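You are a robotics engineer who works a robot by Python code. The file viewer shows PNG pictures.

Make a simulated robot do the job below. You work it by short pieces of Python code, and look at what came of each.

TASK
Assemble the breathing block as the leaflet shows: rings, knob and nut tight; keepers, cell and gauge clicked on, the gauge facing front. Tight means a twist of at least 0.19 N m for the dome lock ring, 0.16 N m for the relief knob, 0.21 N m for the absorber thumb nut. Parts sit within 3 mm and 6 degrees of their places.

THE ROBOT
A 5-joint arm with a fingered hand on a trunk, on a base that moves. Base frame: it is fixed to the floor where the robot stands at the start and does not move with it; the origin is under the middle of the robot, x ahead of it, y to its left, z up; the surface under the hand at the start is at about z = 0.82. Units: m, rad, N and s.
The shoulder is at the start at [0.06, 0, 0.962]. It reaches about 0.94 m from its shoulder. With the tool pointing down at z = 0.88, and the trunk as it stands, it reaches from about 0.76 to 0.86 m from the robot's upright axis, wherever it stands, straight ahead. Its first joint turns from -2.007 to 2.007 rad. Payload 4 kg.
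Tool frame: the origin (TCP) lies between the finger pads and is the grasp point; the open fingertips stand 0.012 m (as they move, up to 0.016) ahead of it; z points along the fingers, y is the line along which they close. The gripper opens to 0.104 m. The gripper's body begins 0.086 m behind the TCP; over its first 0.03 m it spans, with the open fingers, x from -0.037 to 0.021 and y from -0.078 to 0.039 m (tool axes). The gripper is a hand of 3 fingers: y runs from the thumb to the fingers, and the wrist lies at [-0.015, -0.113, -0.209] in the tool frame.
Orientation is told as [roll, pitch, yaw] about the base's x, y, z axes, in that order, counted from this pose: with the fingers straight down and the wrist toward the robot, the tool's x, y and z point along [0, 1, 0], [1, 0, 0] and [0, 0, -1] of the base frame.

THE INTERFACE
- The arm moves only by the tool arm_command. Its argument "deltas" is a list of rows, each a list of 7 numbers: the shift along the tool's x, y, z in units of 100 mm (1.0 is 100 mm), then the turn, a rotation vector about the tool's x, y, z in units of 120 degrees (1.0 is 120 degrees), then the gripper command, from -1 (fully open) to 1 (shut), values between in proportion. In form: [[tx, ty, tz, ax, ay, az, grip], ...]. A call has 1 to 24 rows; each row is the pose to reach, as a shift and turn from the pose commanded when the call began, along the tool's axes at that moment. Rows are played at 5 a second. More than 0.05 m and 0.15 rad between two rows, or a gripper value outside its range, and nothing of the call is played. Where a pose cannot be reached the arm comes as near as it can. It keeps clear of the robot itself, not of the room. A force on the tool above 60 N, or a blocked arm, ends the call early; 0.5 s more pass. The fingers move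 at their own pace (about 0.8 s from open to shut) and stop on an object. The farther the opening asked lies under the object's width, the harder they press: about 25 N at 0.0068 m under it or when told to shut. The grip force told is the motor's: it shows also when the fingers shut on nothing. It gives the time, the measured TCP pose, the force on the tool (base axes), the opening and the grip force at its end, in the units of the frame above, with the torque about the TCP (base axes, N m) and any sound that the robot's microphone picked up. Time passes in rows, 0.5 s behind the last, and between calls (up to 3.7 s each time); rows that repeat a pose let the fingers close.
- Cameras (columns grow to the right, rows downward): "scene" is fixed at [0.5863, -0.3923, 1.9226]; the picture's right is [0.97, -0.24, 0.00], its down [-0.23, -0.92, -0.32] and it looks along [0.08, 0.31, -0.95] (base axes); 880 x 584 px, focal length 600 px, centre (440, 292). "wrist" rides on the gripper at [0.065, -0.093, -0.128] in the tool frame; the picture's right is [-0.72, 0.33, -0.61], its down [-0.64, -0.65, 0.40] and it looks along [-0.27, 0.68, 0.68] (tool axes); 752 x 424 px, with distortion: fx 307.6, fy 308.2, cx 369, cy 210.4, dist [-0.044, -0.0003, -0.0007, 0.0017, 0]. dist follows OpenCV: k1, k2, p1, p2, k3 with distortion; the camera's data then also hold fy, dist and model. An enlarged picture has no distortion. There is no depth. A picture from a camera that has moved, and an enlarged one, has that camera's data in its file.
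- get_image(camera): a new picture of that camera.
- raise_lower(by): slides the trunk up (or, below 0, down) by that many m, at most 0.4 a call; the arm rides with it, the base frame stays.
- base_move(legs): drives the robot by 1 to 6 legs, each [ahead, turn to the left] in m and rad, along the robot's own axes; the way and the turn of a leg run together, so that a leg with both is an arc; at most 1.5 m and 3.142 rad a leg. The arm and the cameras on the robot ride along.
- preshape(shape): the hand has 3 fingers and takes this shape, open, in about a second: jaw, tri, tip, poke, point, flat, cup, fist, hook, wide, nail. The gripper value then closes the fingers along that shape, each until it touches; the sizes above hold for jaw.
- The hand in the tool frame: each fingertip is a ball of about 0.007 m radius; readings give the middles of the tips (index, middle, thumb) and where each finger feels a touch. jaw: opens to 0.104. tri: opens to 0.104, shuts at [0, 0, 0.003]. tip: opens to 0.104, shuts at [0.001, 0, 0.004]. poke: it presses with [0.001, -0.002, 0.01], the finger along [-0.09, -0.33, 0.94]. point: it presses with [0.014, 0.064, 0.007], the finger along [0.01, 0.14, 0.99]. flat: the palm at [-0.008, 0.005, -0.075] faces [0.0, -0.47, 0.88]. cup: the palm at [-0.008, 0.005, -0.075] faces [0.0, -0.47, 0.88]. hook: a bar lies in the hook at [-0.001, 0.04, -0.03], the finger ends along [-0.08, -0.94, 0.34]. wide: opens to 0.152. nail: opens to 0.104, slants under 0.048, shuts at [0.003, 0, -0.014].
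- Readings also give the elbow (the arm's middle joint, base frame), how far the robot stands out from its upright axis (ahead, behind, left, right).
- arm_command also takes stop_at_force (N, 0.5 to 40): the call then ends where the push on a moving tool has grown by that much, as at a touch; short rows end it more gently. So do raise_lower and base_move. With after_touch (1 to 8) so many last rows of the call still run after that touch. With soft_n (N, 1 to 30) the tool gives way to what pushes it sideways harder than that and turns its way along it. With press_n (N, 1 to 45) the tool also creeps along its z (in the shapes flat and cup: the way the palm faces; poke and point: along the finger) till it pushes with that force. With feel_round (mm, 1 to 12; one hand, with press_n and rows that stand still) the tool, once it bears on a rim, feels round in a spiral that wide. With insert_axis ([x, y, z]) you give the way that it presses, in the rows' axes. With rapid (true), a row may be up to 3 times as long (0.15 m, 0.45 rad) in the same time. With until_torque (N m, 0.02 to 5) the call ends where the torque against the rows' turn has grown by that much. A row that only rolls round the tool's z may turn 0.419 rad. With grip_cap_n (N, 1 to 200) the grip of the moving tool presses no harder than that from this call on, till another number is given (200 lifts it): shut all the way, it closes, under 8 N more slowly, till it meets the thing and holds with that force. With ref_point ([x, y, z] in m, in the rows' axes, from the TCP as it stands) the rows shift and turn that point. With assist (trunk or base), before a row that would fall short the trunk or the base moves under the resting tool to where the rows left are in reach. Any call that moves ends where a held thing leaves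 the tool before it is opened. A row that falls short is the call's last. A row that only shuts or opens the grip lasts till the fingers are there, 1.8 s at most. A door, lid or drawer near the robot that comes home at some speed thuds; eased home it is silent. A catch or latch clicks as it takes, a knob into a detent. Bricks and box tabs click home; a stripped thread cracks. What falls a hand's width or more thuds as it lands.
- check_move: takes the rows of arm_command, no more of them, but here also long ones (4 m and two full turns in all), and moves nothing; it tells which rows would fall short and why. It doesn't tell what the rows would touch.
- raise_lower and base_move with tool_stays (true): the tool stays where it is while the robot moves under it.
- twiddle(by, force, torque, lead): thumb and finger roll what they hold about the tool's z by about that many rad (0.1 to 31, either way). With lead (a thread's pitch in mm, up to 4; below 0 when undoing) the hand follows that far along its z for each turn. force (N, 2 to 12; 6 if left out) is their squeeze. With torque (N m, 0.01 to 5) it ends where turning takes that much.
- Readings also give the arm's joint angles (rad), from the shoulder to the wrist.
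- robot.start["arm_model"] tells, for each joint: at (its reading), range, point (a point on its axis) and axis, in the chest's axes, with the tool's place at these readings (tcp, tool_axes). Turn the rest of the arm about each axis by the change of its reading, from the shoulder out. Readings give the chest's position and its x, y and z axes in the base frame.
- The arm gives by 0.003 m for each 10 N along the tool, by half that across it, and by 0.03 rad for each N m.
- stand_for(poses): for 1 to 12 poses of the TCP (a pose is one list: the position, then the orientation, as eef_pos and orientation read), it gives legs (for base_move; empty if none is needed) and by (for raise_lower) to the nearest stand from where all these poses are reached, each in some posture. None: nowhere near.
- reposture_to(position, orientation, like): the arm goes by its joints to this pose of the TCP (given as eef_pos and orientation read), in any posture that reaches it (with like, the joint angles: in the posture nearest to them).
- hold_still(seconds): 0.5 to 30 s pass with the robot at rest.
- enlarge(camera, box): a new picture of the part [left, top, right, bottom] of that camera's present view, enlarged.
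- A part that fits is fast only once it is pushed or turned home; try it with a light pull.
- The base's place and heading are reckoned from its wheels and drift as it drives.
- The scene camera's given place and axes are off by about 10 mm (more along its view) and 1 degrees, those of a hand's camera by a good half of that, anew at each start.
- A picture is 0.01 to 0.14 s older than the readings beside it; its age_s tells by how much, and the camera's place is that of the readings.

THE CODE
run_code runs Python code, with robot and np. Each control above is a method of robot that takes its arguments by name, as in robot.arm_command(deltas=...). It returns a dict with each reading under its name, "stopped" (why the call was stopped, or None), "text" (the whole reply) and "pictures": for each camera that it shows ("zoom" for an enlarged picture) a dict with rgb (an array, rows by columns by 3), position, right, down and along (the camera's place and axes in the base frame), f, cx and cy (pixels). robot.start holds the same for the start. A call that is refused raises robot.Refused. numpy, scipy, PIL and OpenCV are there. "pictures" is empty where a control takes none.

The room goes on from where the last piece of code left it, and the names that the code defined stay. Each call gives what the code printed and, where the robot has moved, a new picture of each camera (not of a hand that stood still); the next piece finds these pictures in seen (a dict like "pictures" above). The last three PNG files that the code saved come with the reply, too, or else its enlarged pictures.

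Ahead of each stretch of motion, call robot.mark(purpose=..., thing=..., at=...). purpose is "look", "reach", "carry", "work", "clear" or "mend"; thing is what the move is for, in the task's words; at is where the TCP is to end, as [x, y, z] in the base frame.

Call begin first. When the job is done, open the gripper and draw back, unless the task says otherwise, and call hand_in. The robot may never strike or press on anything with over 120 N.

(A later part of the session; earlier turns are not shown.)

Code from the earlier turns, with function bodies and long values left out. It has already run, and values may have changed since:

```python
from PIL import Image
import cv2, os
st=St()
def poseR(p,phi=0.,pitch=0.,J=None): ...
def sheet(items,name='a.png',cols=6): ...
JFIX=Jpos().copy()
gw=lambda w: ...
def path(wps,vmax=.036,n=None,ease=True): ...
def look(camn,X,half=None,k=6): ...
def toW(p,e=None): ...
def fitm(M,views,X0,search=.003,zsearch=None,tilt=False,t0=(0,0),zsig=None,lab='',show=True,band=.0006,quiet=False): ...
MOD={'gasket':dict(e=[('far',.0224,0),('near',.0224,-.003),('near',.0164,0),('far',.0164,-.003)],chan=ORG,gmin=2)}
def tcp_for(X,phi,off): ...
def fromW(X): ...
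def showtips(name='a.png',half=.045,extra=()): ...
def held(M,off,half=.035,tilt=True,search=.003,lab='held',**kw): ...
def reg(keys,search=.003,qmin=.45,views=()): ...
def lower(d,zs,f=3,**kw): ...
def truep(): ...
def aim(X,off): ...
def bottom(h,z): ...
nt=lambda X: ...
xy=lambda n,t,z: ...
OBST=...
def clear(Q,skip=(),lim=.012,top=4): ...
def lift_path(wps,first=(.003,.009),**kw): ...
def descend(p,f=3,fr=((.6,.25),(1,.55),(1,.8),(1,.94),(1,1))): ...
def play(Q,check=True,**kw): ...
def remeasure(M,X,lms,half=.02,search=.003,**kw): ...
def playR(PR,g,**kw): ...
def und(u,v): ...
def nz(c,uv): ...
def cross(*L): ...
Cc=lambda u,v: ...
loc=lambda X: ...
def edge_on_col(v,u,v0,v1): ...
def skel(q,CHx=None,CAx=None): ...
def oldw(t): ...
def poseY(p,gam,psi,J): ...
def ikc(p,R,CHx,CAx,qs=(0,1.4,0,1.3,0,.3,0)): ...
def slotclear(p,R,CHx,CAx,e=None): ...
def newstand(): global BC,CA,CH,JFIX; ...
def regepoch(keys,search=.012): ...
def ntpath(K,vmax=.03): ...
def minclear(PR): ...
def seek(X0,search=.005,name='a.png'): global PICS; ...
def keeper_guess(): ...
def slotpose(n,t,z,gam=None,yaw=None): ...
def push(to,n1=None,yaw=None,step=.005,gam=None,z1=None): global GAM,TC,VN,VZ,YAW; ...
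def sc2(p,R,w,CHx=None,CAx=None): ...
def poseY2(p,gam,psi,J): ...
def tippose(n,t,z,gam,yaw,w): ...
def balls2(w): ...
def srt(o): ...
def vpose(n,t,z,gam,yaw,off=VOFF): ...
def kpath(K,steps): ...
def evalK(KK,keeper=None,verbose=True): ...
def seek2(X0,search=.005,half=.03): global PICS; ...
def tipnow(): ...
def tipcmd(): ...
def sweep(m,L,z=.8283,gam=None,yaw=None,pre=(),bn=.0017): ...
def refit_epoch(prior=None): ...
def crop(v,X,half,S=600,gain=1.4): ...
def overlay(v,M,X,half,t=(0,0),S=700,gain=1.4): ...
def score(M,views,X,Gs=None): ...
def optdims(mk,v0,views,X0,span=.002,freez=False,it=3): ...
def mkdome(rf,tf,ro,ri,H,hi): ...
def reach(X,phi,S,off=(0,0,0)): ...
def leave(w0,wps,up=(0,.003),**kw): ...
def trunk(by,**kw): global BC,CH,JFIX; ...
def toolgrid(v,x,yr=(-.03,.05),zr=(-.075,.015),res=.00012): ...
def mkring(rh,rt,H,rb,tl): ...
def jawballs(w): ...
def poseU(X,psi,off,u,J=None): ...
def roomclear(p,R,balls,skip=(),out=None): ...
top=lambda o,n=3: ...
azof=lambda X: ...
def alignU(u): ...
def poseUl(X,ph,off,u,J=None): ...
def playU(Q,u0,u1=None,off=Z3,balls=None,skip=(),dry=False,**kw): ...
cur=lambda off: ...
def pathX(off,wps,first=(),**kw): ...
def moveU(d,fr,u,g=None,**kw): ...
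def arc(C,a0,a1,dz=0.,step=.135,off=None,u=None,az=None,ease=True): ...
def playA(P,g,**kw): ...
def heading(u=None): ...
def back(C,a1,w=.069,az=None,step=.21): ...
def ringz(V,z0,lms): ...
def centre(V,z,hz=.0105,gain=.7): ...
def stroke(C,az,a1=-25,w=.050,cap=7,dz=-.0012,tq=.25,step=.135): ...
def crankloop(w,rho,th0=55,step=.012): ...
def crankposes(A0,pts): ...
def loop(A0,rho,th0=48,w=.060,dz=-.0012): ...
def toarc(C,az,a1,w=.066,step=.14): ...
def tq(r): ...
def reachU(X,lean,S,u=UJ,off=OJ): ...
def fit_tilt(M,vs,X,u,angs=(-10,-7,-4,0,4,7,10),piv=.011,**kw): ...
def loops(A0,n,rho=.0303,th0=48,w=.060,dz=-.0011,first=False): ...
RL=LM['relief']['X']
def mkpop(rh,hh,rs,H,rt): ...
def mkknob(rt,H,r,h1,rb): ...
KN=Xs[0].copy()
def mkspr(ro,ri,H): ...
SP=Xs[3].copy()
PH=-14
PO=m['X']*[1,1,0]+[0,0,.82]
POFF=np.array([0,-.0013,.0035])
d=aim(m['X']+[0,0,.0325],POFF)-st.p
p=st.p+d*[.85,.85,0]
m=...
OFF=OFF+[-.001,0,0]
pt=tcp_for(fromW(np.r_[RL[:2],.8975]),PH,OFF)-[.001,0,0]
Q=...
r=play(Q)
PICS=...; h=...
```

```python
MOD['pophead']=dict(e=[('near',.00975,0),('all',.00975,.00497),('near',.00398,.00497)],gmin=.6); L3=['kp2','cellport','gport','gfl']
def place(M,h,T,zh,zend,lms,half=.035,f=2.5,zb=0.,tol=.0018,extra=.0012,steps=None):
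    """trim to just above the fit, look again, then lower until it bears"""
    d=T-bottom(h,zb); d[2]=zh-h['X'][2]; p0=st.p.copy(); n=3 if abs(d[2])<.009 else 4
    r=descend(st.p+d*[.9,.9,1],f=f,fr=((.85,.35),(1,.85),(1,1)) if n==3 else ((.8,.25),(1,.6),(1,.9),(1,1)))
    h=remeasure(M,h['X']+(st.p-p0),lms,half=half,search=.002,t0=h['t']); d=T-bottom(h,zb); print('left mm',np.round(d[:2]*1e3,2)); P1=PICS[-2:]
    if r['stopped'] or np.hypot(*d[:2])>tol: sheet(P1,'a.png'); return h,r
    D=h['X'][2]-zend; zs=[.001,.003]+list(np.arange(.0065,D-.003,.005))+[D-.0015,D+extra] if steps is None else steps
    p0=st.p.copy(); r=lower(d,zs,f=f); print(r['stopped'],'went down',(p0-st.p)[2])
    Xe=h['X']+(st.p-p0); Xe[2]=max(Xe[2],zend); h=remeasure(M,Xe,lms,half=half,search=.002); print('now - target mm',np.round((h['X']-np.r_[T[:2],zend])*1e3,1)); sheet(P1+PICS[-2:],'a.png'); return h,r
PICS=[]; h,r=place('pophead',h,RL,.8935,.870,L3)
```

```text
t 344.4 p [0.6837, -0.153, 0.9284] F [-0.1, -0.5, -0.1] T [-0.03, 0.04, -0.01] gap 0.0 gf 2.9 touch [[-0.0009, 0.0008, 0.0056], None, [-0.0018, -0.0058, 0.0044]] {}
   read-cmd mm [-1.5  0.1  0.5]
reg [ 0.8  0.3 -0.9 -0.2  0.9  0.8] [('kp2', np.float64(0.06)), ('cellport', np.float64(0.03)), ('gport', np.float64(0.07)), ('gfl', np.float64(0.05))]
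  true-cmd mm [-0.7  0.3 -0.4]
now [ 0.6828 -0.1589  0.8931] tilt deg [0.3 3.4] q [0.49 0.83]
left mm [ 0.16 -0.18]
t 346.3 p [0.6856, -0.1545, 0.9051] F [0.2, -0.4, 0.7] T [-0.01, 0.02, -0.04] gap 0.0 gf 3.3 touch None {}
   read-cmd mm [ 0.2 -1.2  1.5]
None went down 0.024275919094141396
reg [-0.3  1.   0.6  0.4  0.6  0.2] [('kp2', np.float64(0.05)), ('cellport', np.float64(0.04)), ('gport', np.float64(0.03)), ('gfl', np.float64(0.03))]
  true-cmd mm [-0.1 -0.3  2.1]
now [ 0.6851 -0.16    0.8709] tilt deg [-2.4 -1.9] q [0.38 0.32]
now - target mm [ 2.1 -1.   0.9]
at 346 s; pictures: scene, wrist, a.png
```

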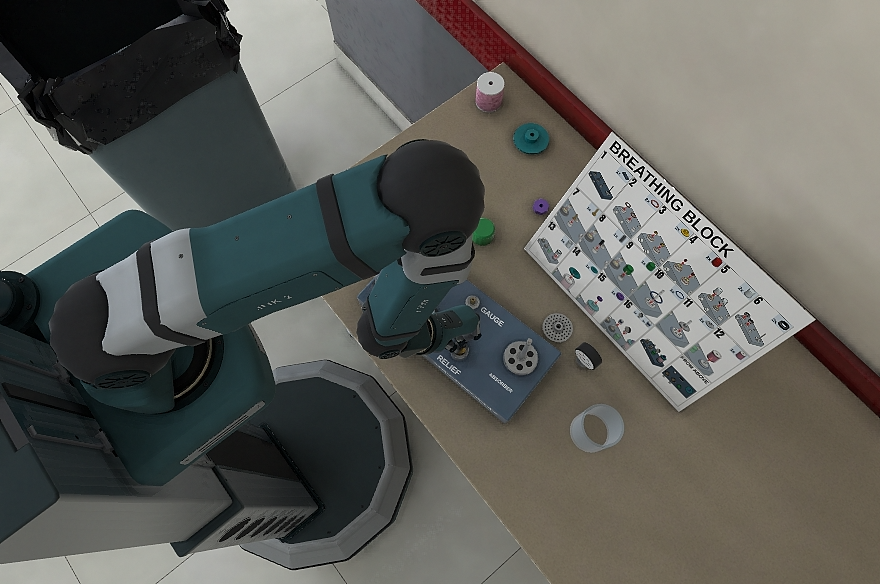

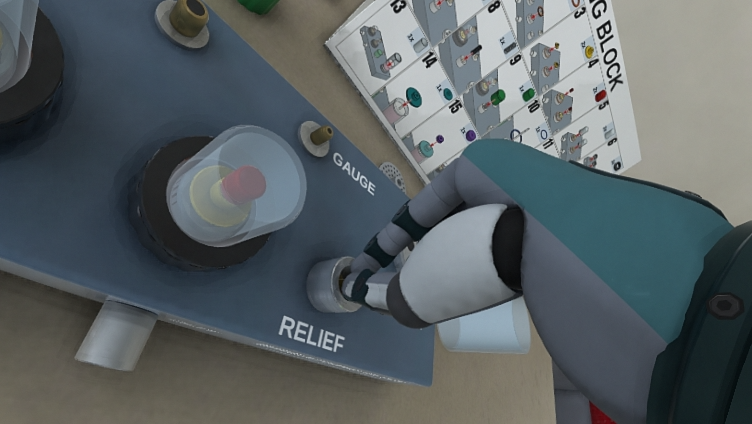

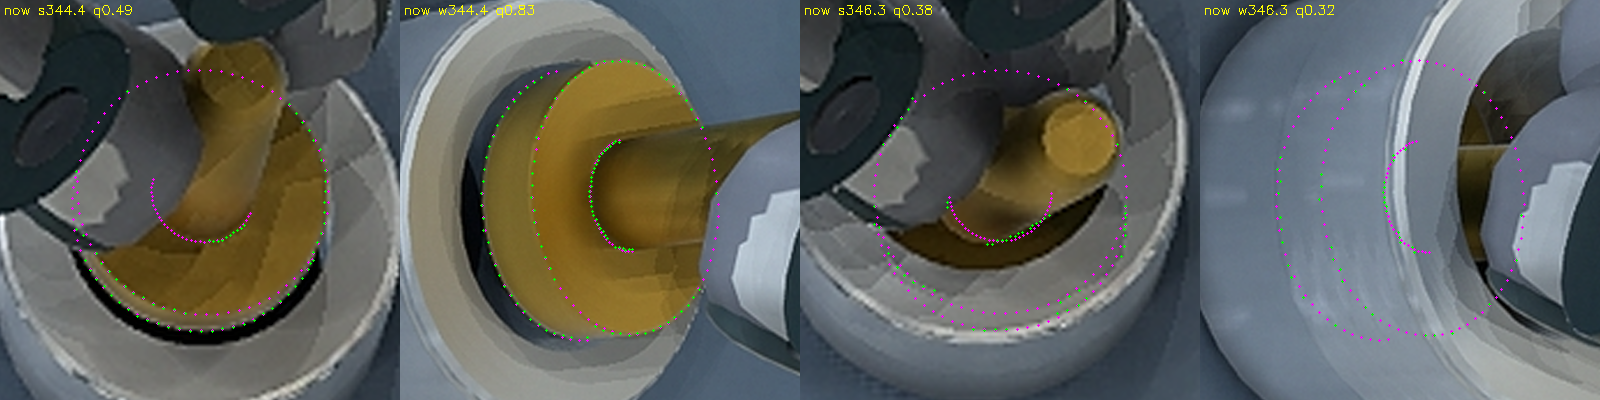

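```python
robot.mark(purpose='clear',thing='brass poppet',at=[float(x) for x in st.p+[0,0,.03]])
p0=st.p.copy(); xl=st.R[:,0]*[1,1,0]
r=play([(p0+xl*.001,st.phi,gw(.016)),(p0+xl*.003+[0,0,.004],st.phi,gw(.024)),(p0+xl*.006+[0,0,.016],st.phi,gw(.028)),(p0+xl*.01+[0,0,.032],st.phi,gw(.028))])
PICS=[]; reg(L3); MOD['popstem']=dict(e=[('side',.00398,.024,.036),('all',.00273,.03886)],gmin=.6)
vs=[look('scene',RL),look('wrist',RL+[0,0,.008],half=.025)]; h=fitm(MOD['popstem'],vs,np.r_[RL[:2],.870],search=.003,tilt=True,lab='stem'); print('top - place',(bottom(h,.03886)-np.r_[RL[:2],.870+.03886])*1e3)
Image.fromarray(np.hstack([crop(vs[0],RL+[0,0,.006],.024,500),crop(vs[1],RL+[0,0,.006],.024,500)]+[cv2.resize(p[1],(500,500)) for p in PICS[-2:]])).save('a.png')
```

```text
t 347.5 p [0.6802, -0.145, 0.9361] F [0.0, -1.3, 0.5] T [-0.02, -0.03, -0.01] gap 0.0281 gf 0.1 touch None {}
   read-cmd mm [-2.  -0.9  0.5]
reg [ 0.5 -0.  -0.4 -0.   0.9 -0.3] [('kp2', np.float64(0.03)), ('cellport', np.float64(0.03)), ('gport', np.float64(0.03)), ('gfl', np.float64(0.06))]
  true-cmd mm [-1.5 -0.9  0.1]
stem [ 0.6821 -0.1595  0.8707] tilt deg [-0.2  0.4] q [0.64 0.42]
top - place [-0.5724 -0.3079  0.7341]
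at 348 s; pictures: scene, wrist, a.png
```

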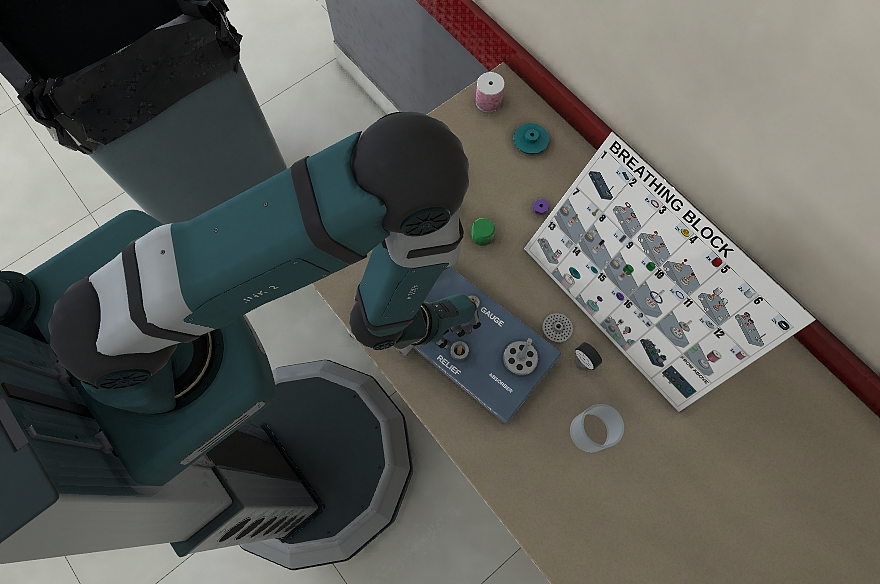

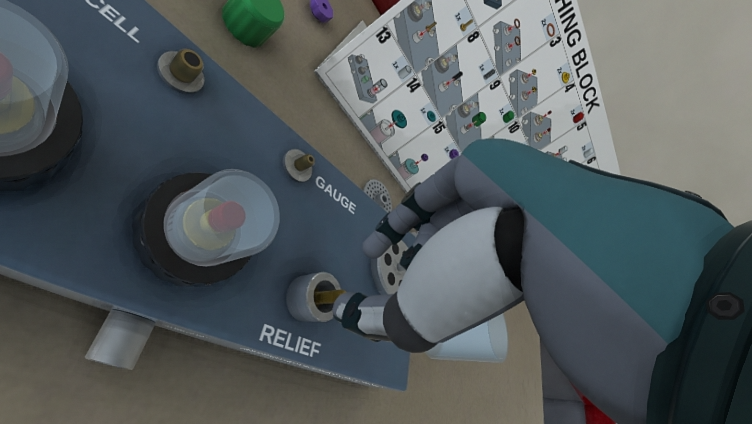

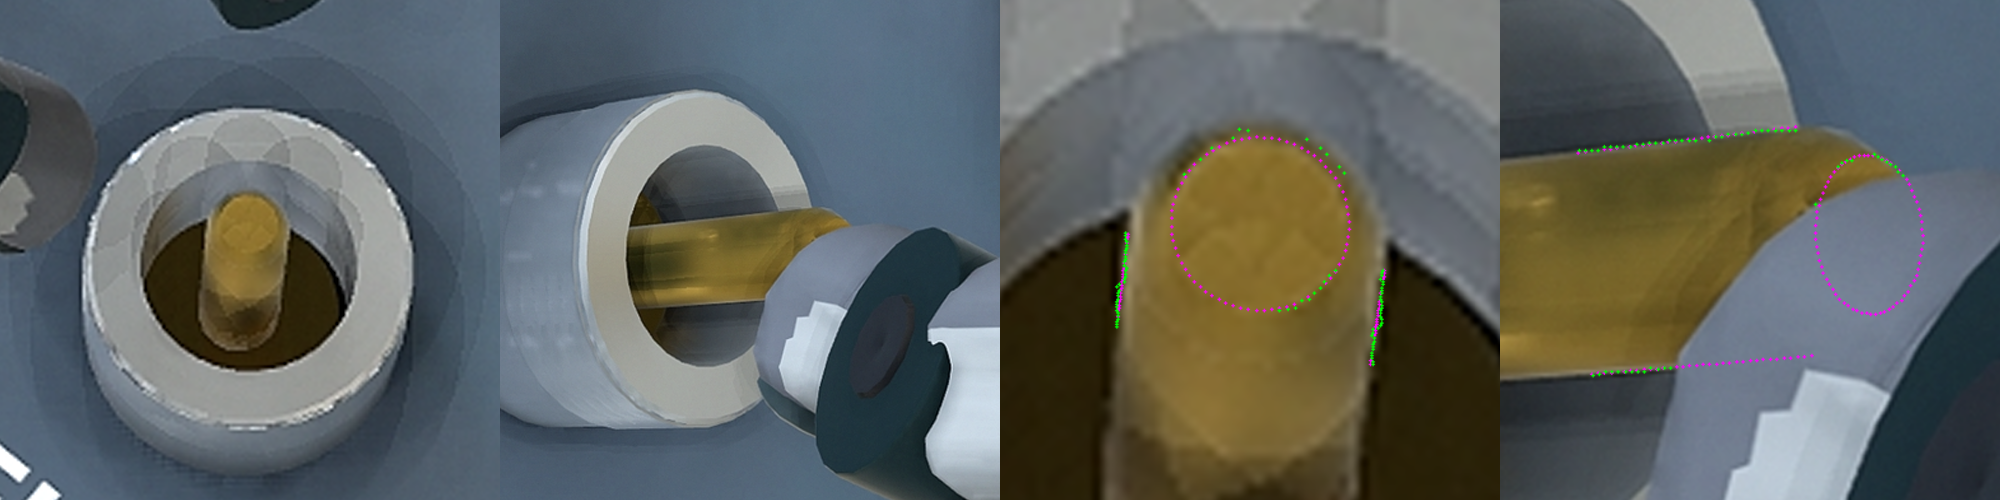

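```python
ST=bottom(h,.03886); OBST['relief']=(RL,.016,.8915); OBST['stem']=(RL,.004,.910)
POFF=np.array([0,-.002,.0035]); pg=tcp_for(fromW(SP+[0,0,.0315]),PH,POFF); p0=st.p.copy()
Q=path([(p0+[.02,.05,.02],None,gw(.03)),(pg+[-.015,-.05,.06],None,gw(.032)),(pg+[0,0,.028],None,gw(.032)),(pg,None,gw(.032))]); clear(Q,skip=('spring',))
robot.mark(purpose='reach',thing='spring',at=[float(x) for x in pg])
r=play(Q)
PICS=[]; reg(['lid','cart'],qmin=.55); m=fitm(MOD['spring'],[look('wrist',SP+[0,0,.02],half=.03),look('scene',SP)],SP,search=.003,zsearch=.0005,zsig=.002,lab='spr'); d=aim(m['X']+[0,0,.0315],POFF)-st.p; print((m['X']-SP)*1e3,'needed mm',d*1e3,'tool',st.R.T@d*1e3); sheet(PICS,'b.png'); showtips(half=.035)
```

```text
clearance [('stem', (0.026, 'ttip')), ('v2', (0.028, 'ttip')), ('relief', (0.039, 'ttip')), ('cellport', (0.047, 'ttip'))]
t 350.9 p [0.7718, 0.261, 0.8605] F [1.1, 0.0, 0.5] T [0.05, -0.01, -0.01] gap 0.0318 gf 0.1 touch None {}
   read-cmd mm [2.5 0.3 0.1]
reg [0. 0. 0. 0. 0. 0.] []
  true-cmd mm [2.5 0.3 0.1]
spr [0.7721 0.2554 0.8253] tilt deg [-0. -0.] q [0.42 0.45]
[-0.173  -1.1291 -0.195 ] needed mm [-2.6327 -1.4428 -0.2989] tool [ 1.6104 -2.5495 -0.0934]
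at 351 s; pictures: scene, wrist, b.png, a.png
```

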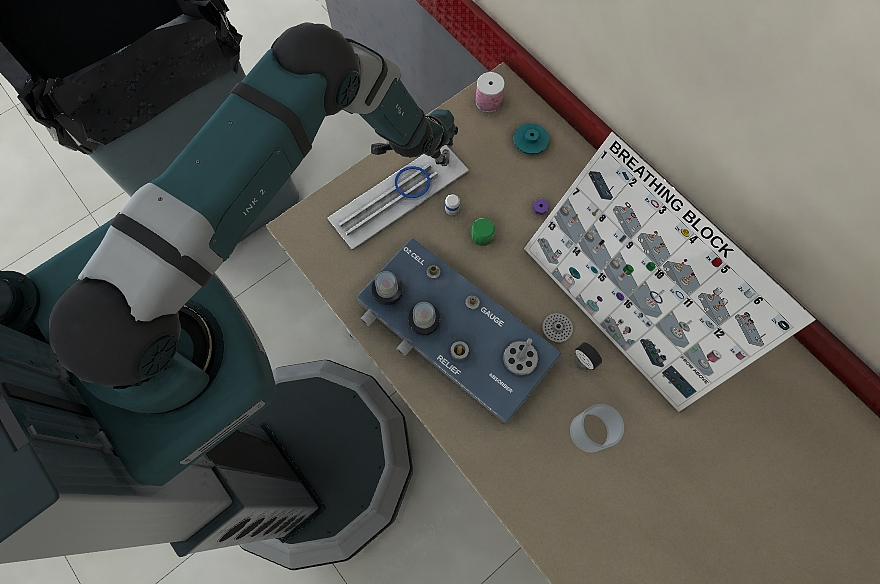

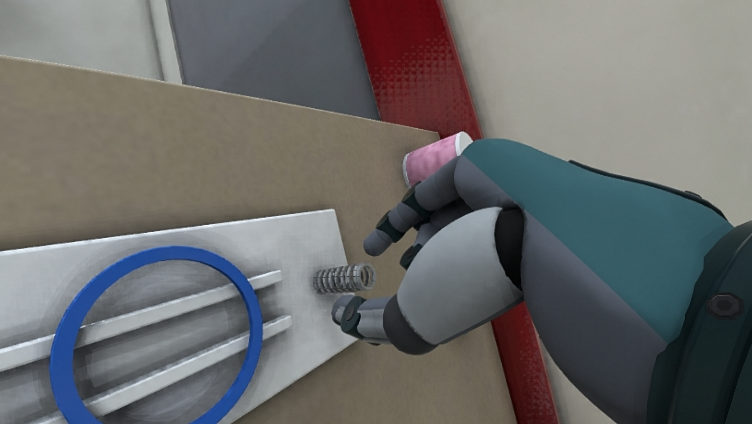

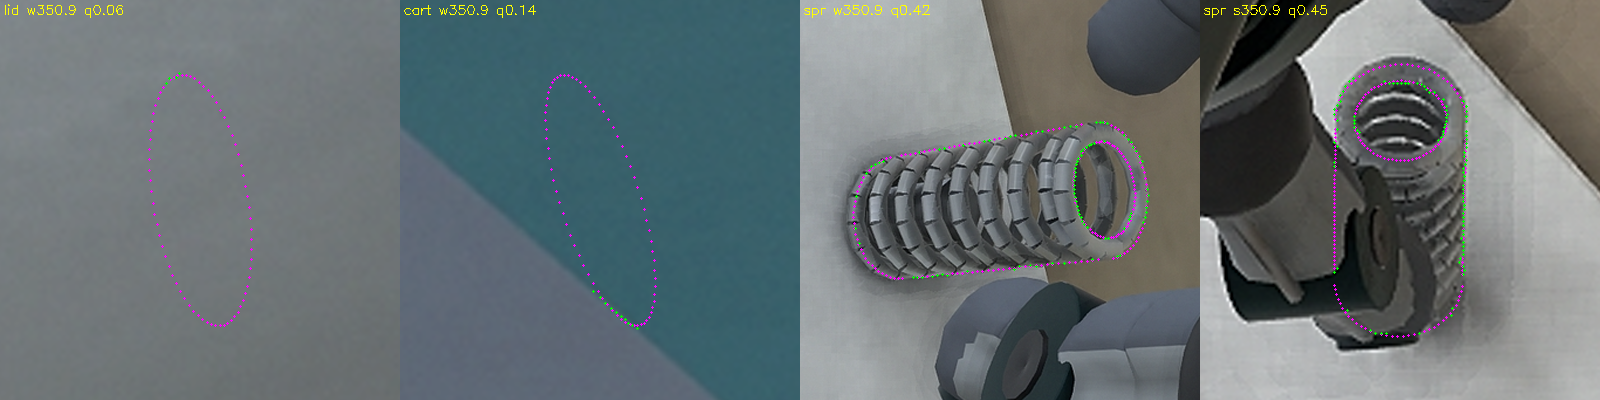

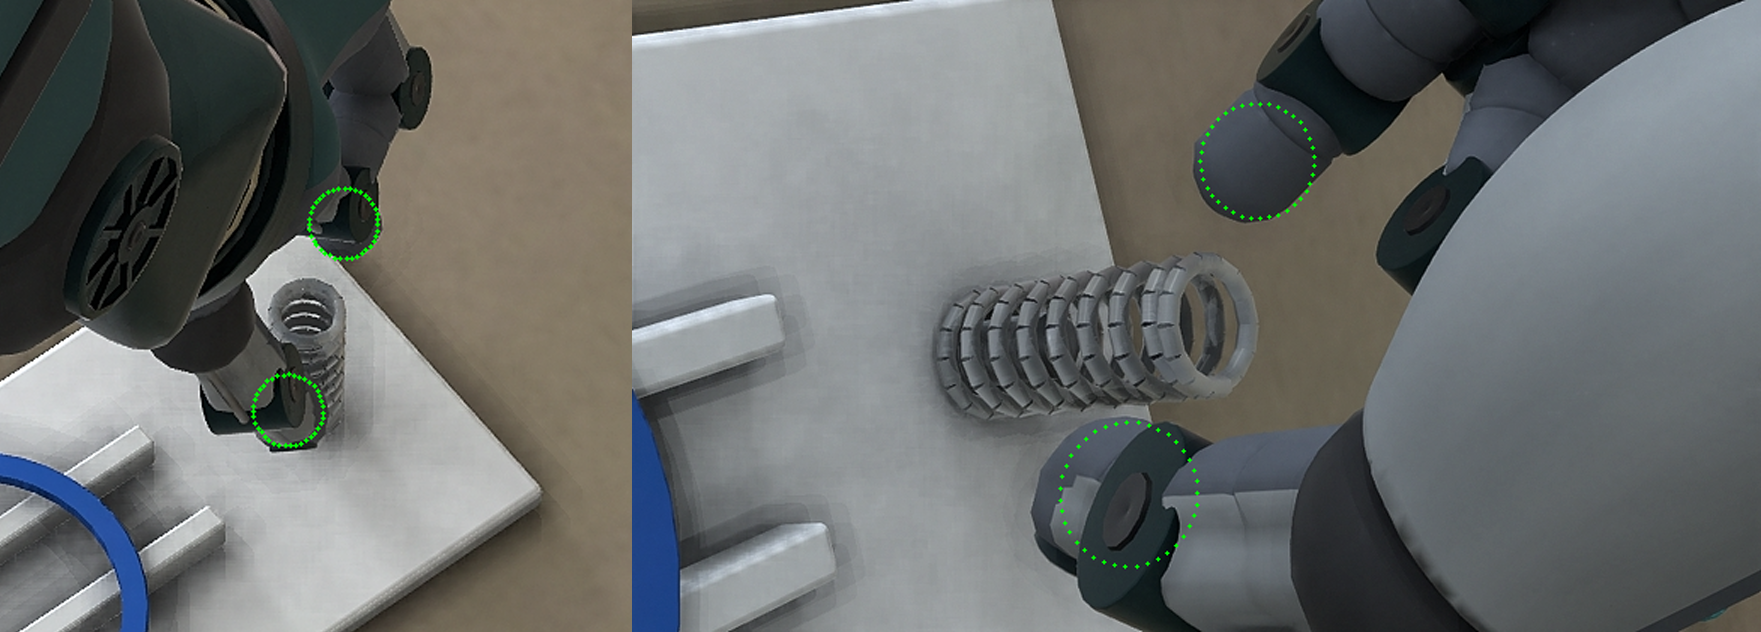

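```python
BL=xy(.71,-.073,.835); V351={'blue':look('wrist',BL,half=.06),'blue_s':look('scene',BL)}
SP=m['X'].copy(); p=st.p+st.R@[.0011,-.0022,0]*[1,1,0]
r=play([(p,st.phi,gw(.022)),(p,st.phi,1.)],grip_cap_n=4.5); print(r['fingertips'])
PICS=[]; m=fitm(MOD['spring'],[look('wrist',SP+[0,0,.02],half=.03),look('scene',SP)],SP,search=.002,zsearch=.0005,zsig=.002,tilt=True,lab='spr'); OFF=st.Rm.T@(fromW(m['X'])-truep()); print('grip point in tool',st.Rm.T@(fromW(bottom(m,.0315))-truep())*1e3); sheet(PICS,'b.png'); showtips(half=.03)
```

```text
t 352.6 p [0.7684, 0.2594, 0.8625] F [0.1, 0.4, 1.2] T [0.01, -0.05, 0.0] gap 0.0132 gf 4.4 touch [[0.0009, 0.0064, 0.0045], None, [0.0023, -0.01, 0.002]] {}
   read-cmd mm [1.1 0.1 2.1]
[[0.0006, 0.0107, 0.0041], [-0.0093, -0.0043, -0.0506], [0.0007, -0.0153, 0.0021]]
spr [0.7713 0.2554 0.8261] tilt deg [-0.6  0.3] q [0.47 0.64]
grip point in tool [ 0.411  -1.5534  4.932 ]
at 353 s; pictures: scene, wrist, b.png, a.png
```

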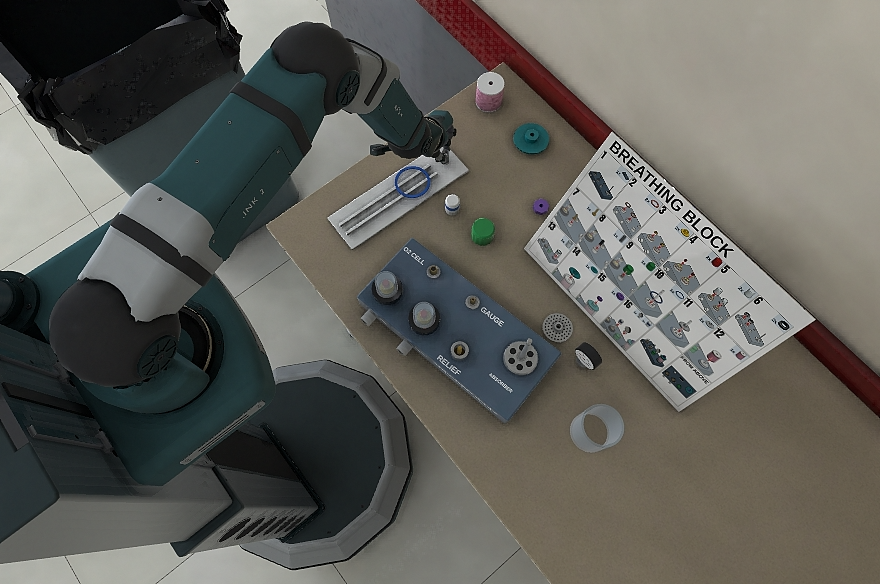

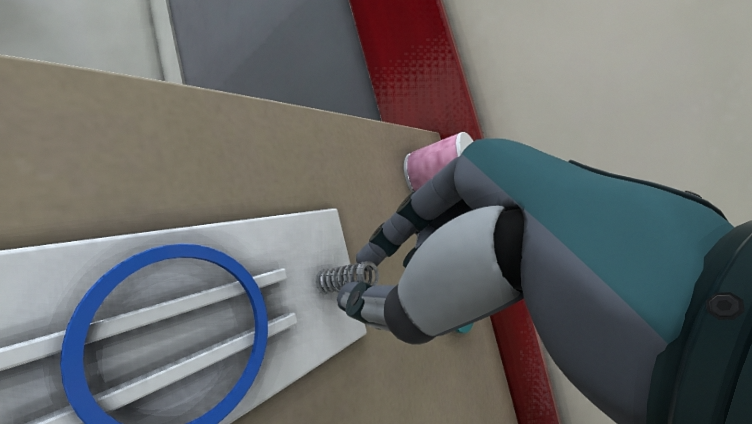

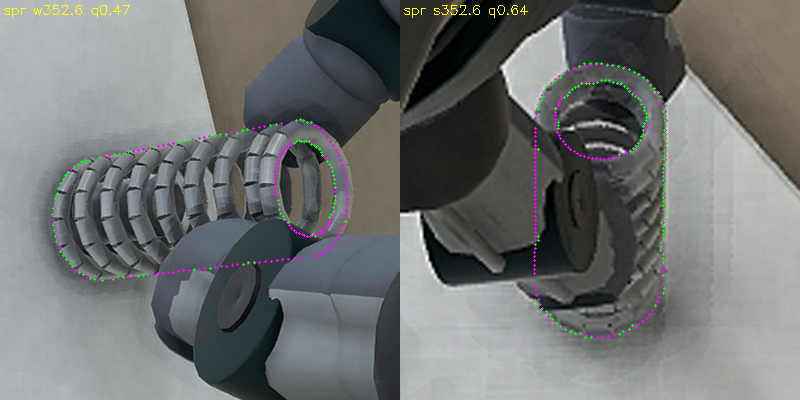

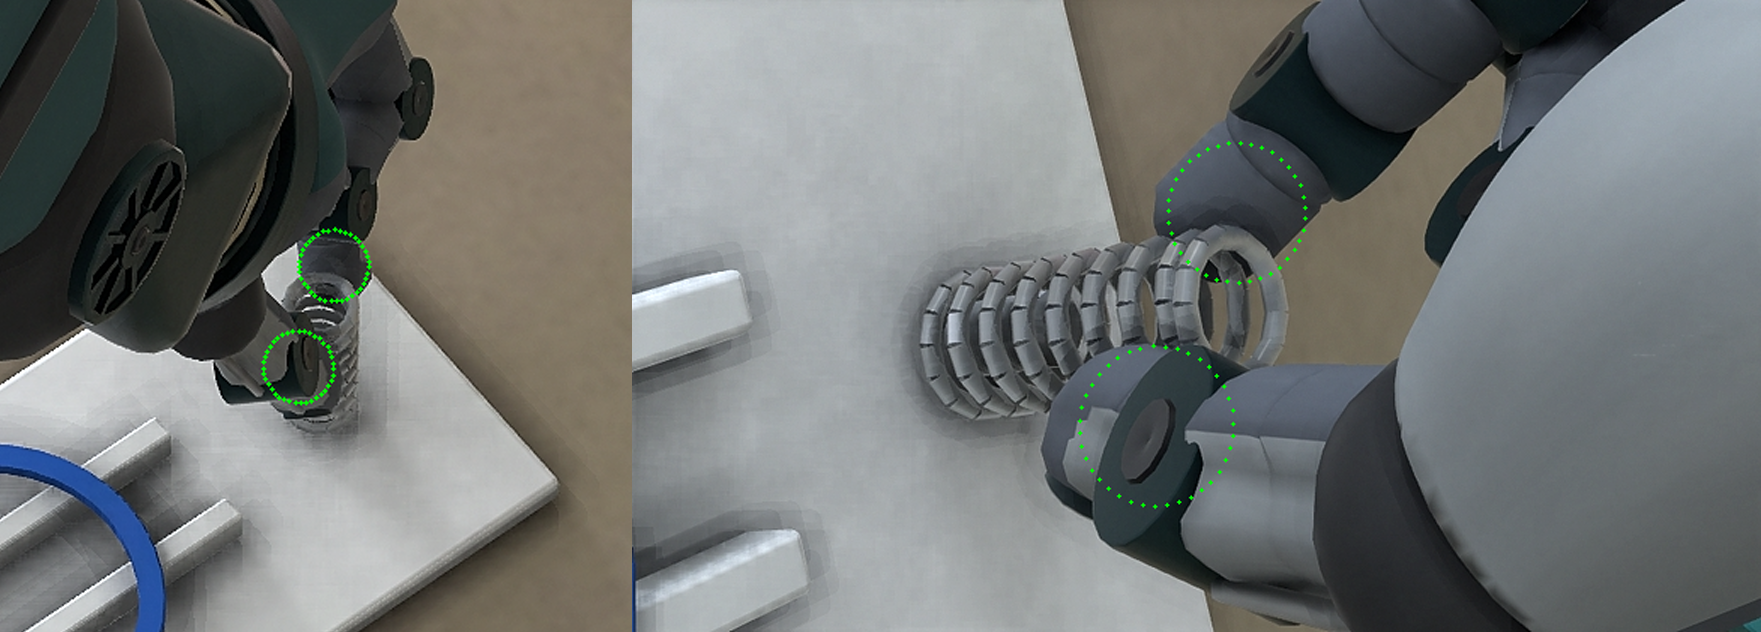

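```python
OBST.pop('spring'); pt=tcp_for(fromW(np.r_[ST[:2],.915]),PH,OFF)
Q=lift_path([(st.p+[0,-.004,.06],None,None),(pt+[.035,.09,.014],None,None),(pt+[0,0,.010],None,None),(pt,None,None)],first=(.002,.007,.016,.028))
print(np.round([nt(toW(p+poseR(p,ph,J=JFIX)@OFF)[0]) for p,ph,g in Q],3)); clear(Q[3:],skip=('relief','stem'))
robot.mark(purpose='carry',thing='spring',at=[float(x) for x in pt-[0,0,.04]])
r=play(Q)
if r:
    PICS=[]; reg(L3,qmin=.55); h,vs=held('spring',OFF,half=.035); print((h['X']-ST)*1e3); sheet(PICS,'a.png',3)
```

```text
[[ 0.808 -0.077  0.826]
 [ 0.808 -0.077  0.831]
 [ 0.808 -0.077  0.84 ]
 [ 0.808 -0.077  0.852]
 [ 0.807 -0.079  0.869]
 [ 0.793 -0.101  0.886]
 [ 0.775 -0.129  0.892]
 [ 0.757 -0.157  0.897]
 [ 0.739 -0.185  0.901]
 [ 0.721 -0.213  0.906]
 [ 0.702 -0.241  0.91 ]
 [ 0.684 -0.269  0.915]
 [ 0.666 -0.297  0.92 ]
 [ 0.648 -0.324  0.924]
 [ 0.628 -0.351  0.927]
 [ 0.606 -0.376  0.927]
 [ 0.582 -0.4    0.926]
 [ 0.565 -0.416  0.923]
 [ 0.56  -0.421  0.915]]
clearance [('v2', (0.047, 'ttip')), ('cell', (0.063, 'ttip')), ('gport', (0.065, 'itip')), ('cellport', (0.067, 'ttip'))]
t 356.9 p [0.6841, -0.1563, 0.9521] F [-0.2, -0.3, -0.8] T [0.0, -0.02, 0.02] gap 0.0103 gf 4.8 touch [[0.001, 0.0056, 0.0036], None, [0.0006, -0.0103, 0.003]] {}
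   read-cmd mm [-0.1  0.4  0.7]
reg [ 1.  -0.3  0.2  0.6  0.3  0.9] [('kp2', np.float64(0.06)), ('cellport', np.float64(0.01)), ('gport', np.float64(0.04)), ('gfl', np.float64(0.05))]
  true-cmd mm [0.9 0.1 0.9]
held [ 0.6827 -0.1579  0.9174] tilt deg [ 0.5 -1.1] q [0.54 0.43]
[0.2827 1.3947 7.8312]
at 357 s; pictures: scene, wrist, a.png
```

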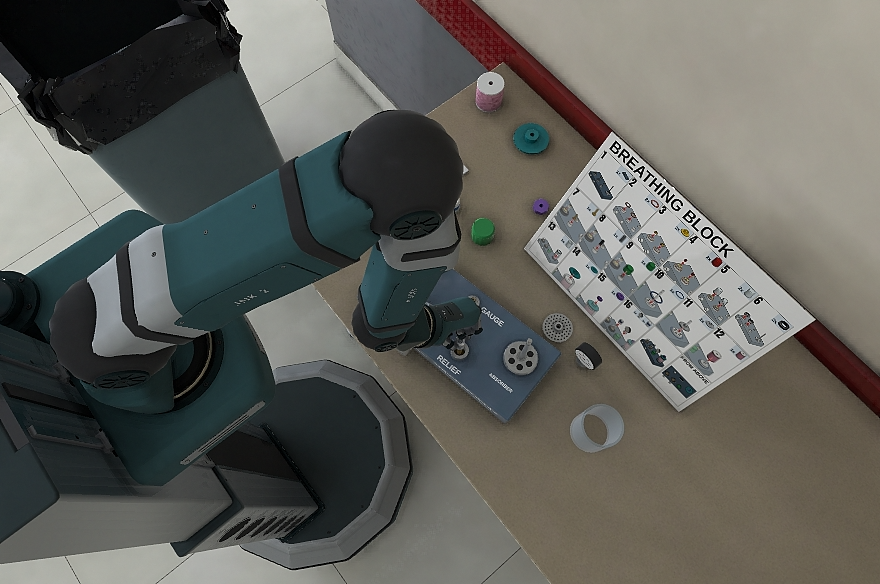

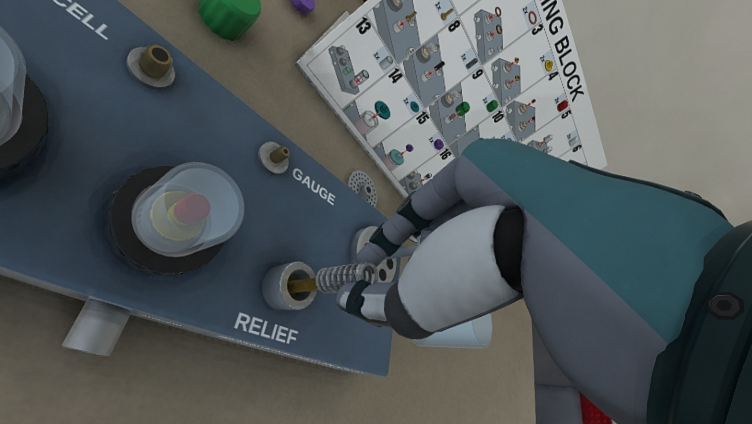

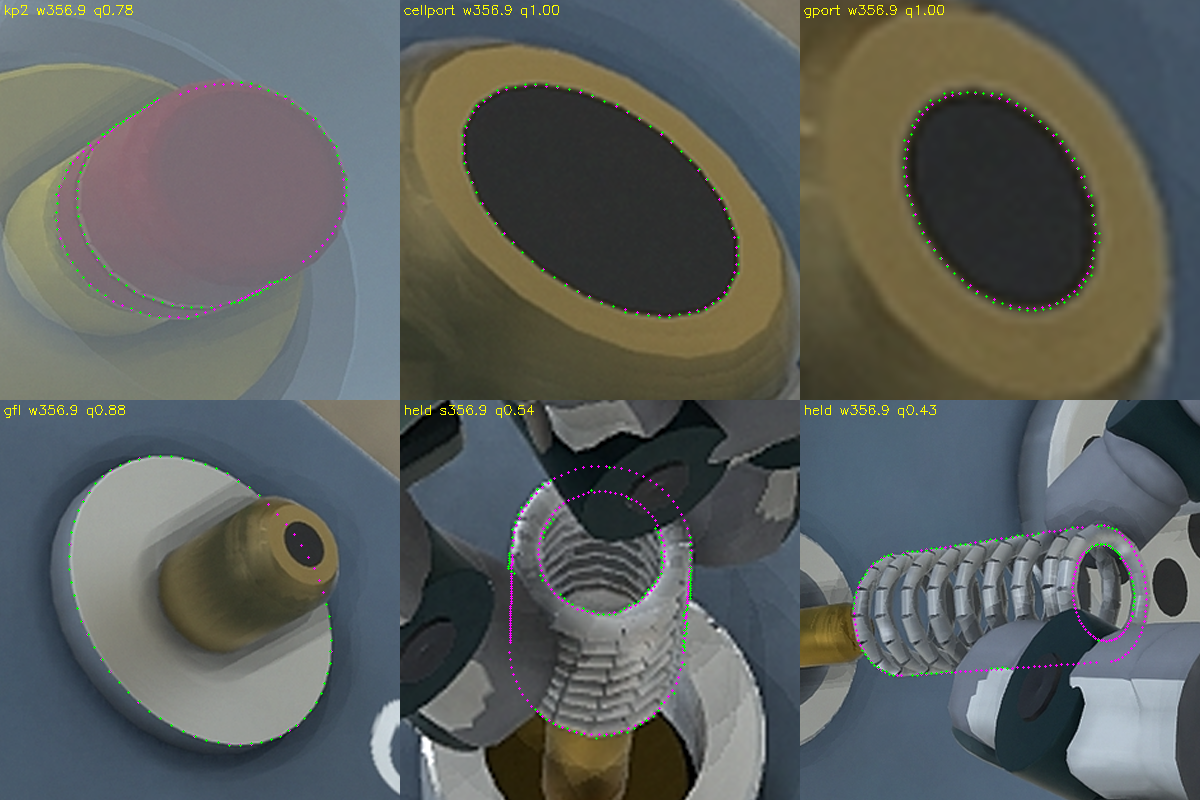

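```python
d=ST-h['X']; D=h['X'][2]-.8755; p0=st.p.copy()
Q=[(p0+[d[0]*a,d[1]*a,-z],st.phi,st.g) for a,z in((.8,.002),(1,.005),(1,.009),(1,.014),(1,.019),(1,.024),(1,.029),(1,.034),(1,D-.004),(1,D-.001),(1,D+.001))]
r=play(Q,stop_at_force=2); print(r['stopped'])
PICS=[]; MOD['sprtop']=dict(e=[('far',.0078,.0363),('all',.0055,.0363),('side',.0078,.02,.035)],gmin=.6); h=remeasure('sprtop',np.r_[ST[:2],.8755],L3,half=.035,search=.002); print((h['X']-np.r_[RL[:2],.8755])*1e3); sheet(PICS[-2:],'a.png',3)
```

```text
t 359.5 p [0.6831, -0.1587, 0.909] F [-0.3, 0.0, 1.3] T [-0.02, -0.02, 0.02] gap 0.0089 gf 4.6 touch [[0.0012, 0.0056, 0.0047], None, [0.0009, -0.0087, 0.0035]] {}
   read-cmd mm [-0.9 -0.6  0.5]
None
reg [0.4 0.1 0.2 0.5 0.3 0.8] [('kp2', np.float64(0.05)), ('cellport', np.float64(0.0)), ('gport', np.float64(0.04)), ('gfl', np.float64(0.05))]
  true-cmd mm [-0.5 -0.5  0.7]
now [ 0.6822 -0.1603  0.8765] tilt deg [-0.3 -0. ] q [0.63 0.37]
[-0.7978 -1.2575  1.0443]
at 359 s; pictures: scene, wrist, a.png
```

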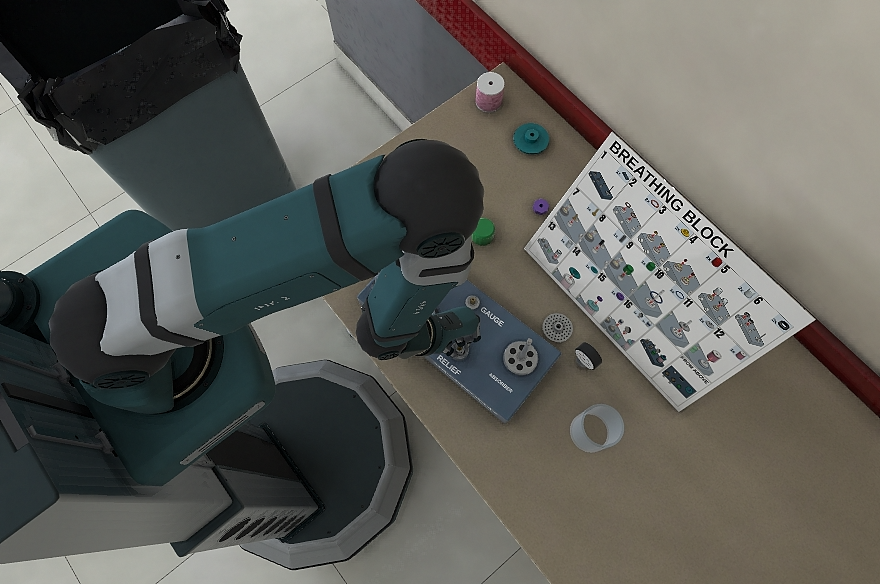

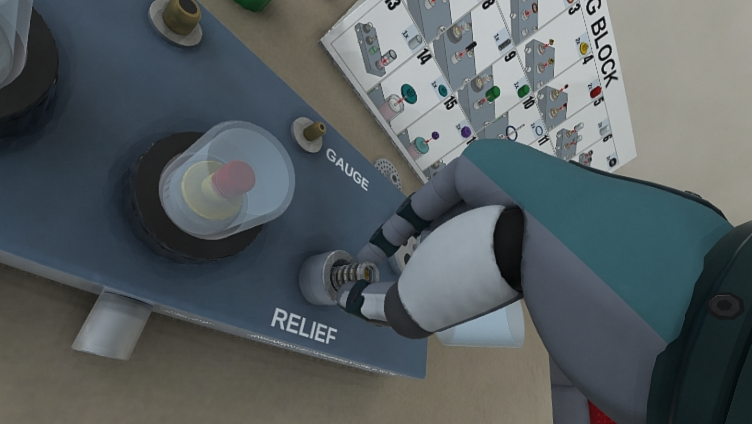

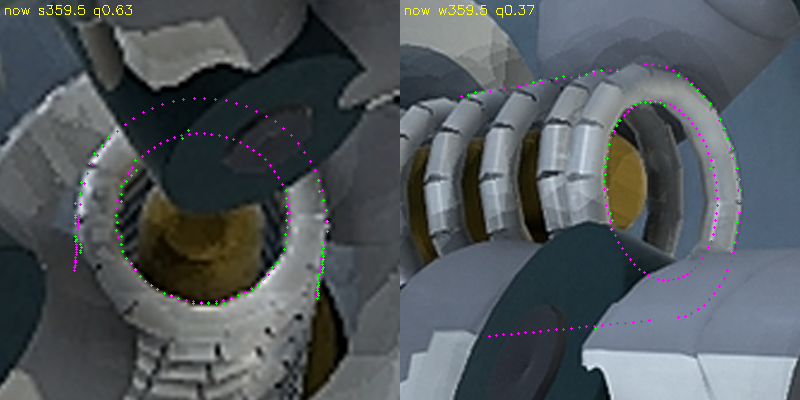

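```python
OBST['stem']=(RL,.008,.915); POFF=np.array([0.0003,-.0015,.0035])
pg=tcp_for(fromW(KN+[0,0,.025]),0,POFF); p1=st.p+[.0006,.001,.0005]; p00=st.p.copy()
st.p=p1; Q=[(p1,st.phi,st.g)]+leave(.03,[(p1+[.002,.004,.028],-12,gw(.04)),(p1+[.04,.08,.026],-8,gw(.064)),(pg+[-.008,-.02,.05],0,gw(.068)),(pg+[0,0,.028],0,gw(.068)),(pg,0,gw(.068))]); st.p=p00
clear(Q[4:],skip=('knob',))
robot.mark(purpose='reach',thing='green relief knob',at=[float(x) for x in pg])
r=play(Q)
PICS=[]; reg(['lid','nut','cart'],qmin=.55); m=fitm(MOD['knob'],[look('wrist',KN+[0,0,.02],half=.04)],KN,search=.003,lab='knob'); d=aim(m['X']+[0,0,.025],POFF)-st.p; print((m['X']-KN)*1e3,'needed mm',d*1e3,'tool',st.R.T@d*1e3)
hs=fitm(MOD['sprtop'],[look('scene',RL)],np.r_[RL[:2],.8765],search=.002,lab='spr'); print('spring',(hs['X']-RL)*1e3); sheet(PICS,'b.png')
```

```text
clearance [('stem', (0.016, 'ttip')), ('v2', (0.022, 't2')), ('block', (0.031, 'ttip')), ('relief', (0.034, 'ttip'))]
t 363.2 p [0.7982, 0.0774, 0.8491] F [0.5, 1.2, -0.7] T [0.0, 0.01, -0.02] gap 0.0682 gf 0.1 touch None {}
   read-cmd mm [-1.3 -0.1  0.6]
reg [-0.2  0.2 -0.  -0.1  0.1  0.2] [('lid', np.float64(0.0))]
  true-cmd mm [-1.4  0.1  0.6]
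knob [0.7998 0.074  0.82  ] tilt deg [-0. -0.] q [0.53]
[ 0.1382 -0.8787  0.0003] needed mm [ 1.57   -0.9831 -0.562 ] tool [-1.5464  1.0198  0.562 ]
spr [ 0.682  -0.1601  0.8765] tilt deg [ 0. -0.] q [0.92]
spring [ -0.9719  -1.0272 -15.0091]
at 363 s; pictures: scene, wrist, b.png
```

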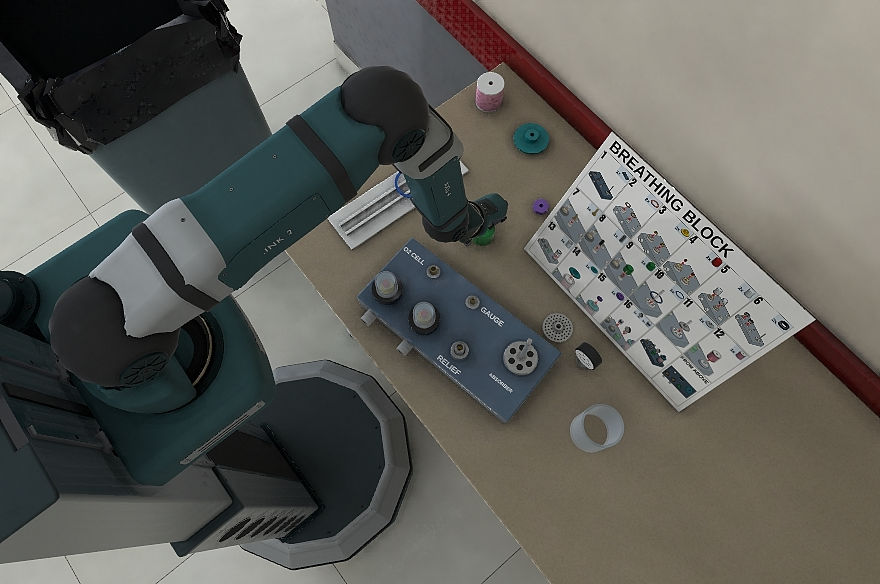

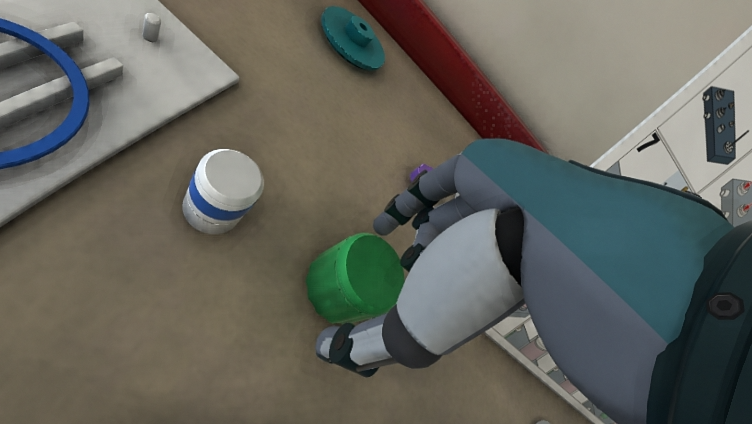

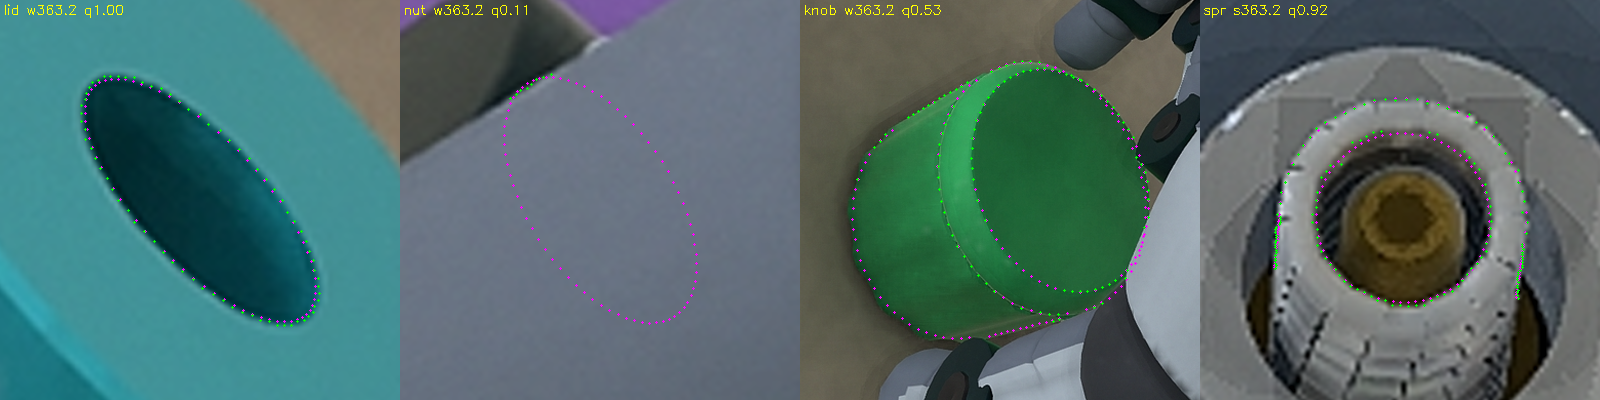

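```python
KN=m['X'].copy(); p=st.p+d*.8
r=play([(p,st.phi,gw(.056)),(p,st.phi,1.)],grip_cap_n=7); print(r['fingertips'])
PICS=[]; reg(['lid'],qmin=.55); m=fitm(MOD['knob'],[look('wrist',KN+[0,0,.02],half=.04)],KN,search=.004,tilt=True,lab='knob'); OFF=st.Rm.T@(fromW(m['X'])-truep()); print('base in tool',OFF*1e3)
if r['finger_gap']>.035 and r['gripper_force']>3 and m['q'][0]>.35:
    OBST.pop('knob'); pt=tcp_for(fromW(np.r_[RL[:2],.899]),0,OFF)
    Q=lift_path([(st.p+[-.002,-.006,.072],None,None),(pt+[.045,.07,.032],None,None),(pt+[0,0,.031],None,None)],first=(.002,.008))+[(pt+[0,0,z],st.phi,st.g) for z in(.022,.009,.001)]
    print(np.round([nt(toW(p+poseR(p,ph,J=JFIX)@OFF)[0]) for p,ph,g in Q],3)); clear(Q[3:],skip=('relief','stem'))
```

```text
t 365.3 p [0.8, 0.0761, 0.8482] F [0.3, 0.0, 0.6] T [0.01, 0.02, 0.0] gap 0.0389 gf 6.5 touch [[-0.0002, 0.0213, 0.0041], None, [-0.0004, -0.0246, 0.0033]] {}
   read-cmd mm [-0.7 -0.6  0.1]
[[0.0007, 0.025, 0.0043], [-0.009, -0.0043, -0.0517], [0.0004, -0.0295, 0.0025]]
reg [ 0.  -0.4 -0.1 -0.3  0.2 -0.2] [('lid', np.float64(0.01))]
  true-cmd mm [-0.7 -1.   0. ]
knob [0.8018 0.0747 0.82  ] tilt deg [-0.2 -0.6] q [0.5]
base in tool [ 1.0895  0.6621 28.0804]
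[[ 0.765 -0.254  0.822]
 [ 0.765 -0.254  0.828]
 [ 0.764 -0.255  0.844]
 [ 0.759 -0.26   0.877]
 [ 0.74  -0.277  0.896]
 [ 0.717 -0.298  0.905]
 [ 0.693 -0.32   0.912]
 [ 0.668 -0.341  0.92 ]
 [ 0.644 -0.362  0.926]
 [ 0.618 -0.383  0.93 ]
 [ 0.591 -0.401  0.93 ]
 [ 0.571 -0.414  0.93 ]
 [ 0.561 -0.421  0.93 ]
 [ 0.561 -0.421  0.921]
 [ 0.561 -0.421  0.908]
 [ 0.561 -0.421  0.9  ]]
clearance [('block', (0.047, 'itip')), ('v2', (0.049, 't2')), ('gport', (0.053, 'ttip')), ('ring2on', (0.054, 'ttip'))]
at 365 s; pictures: scene, wrist, 1607_zoom.png, 1609_zoom.png
```

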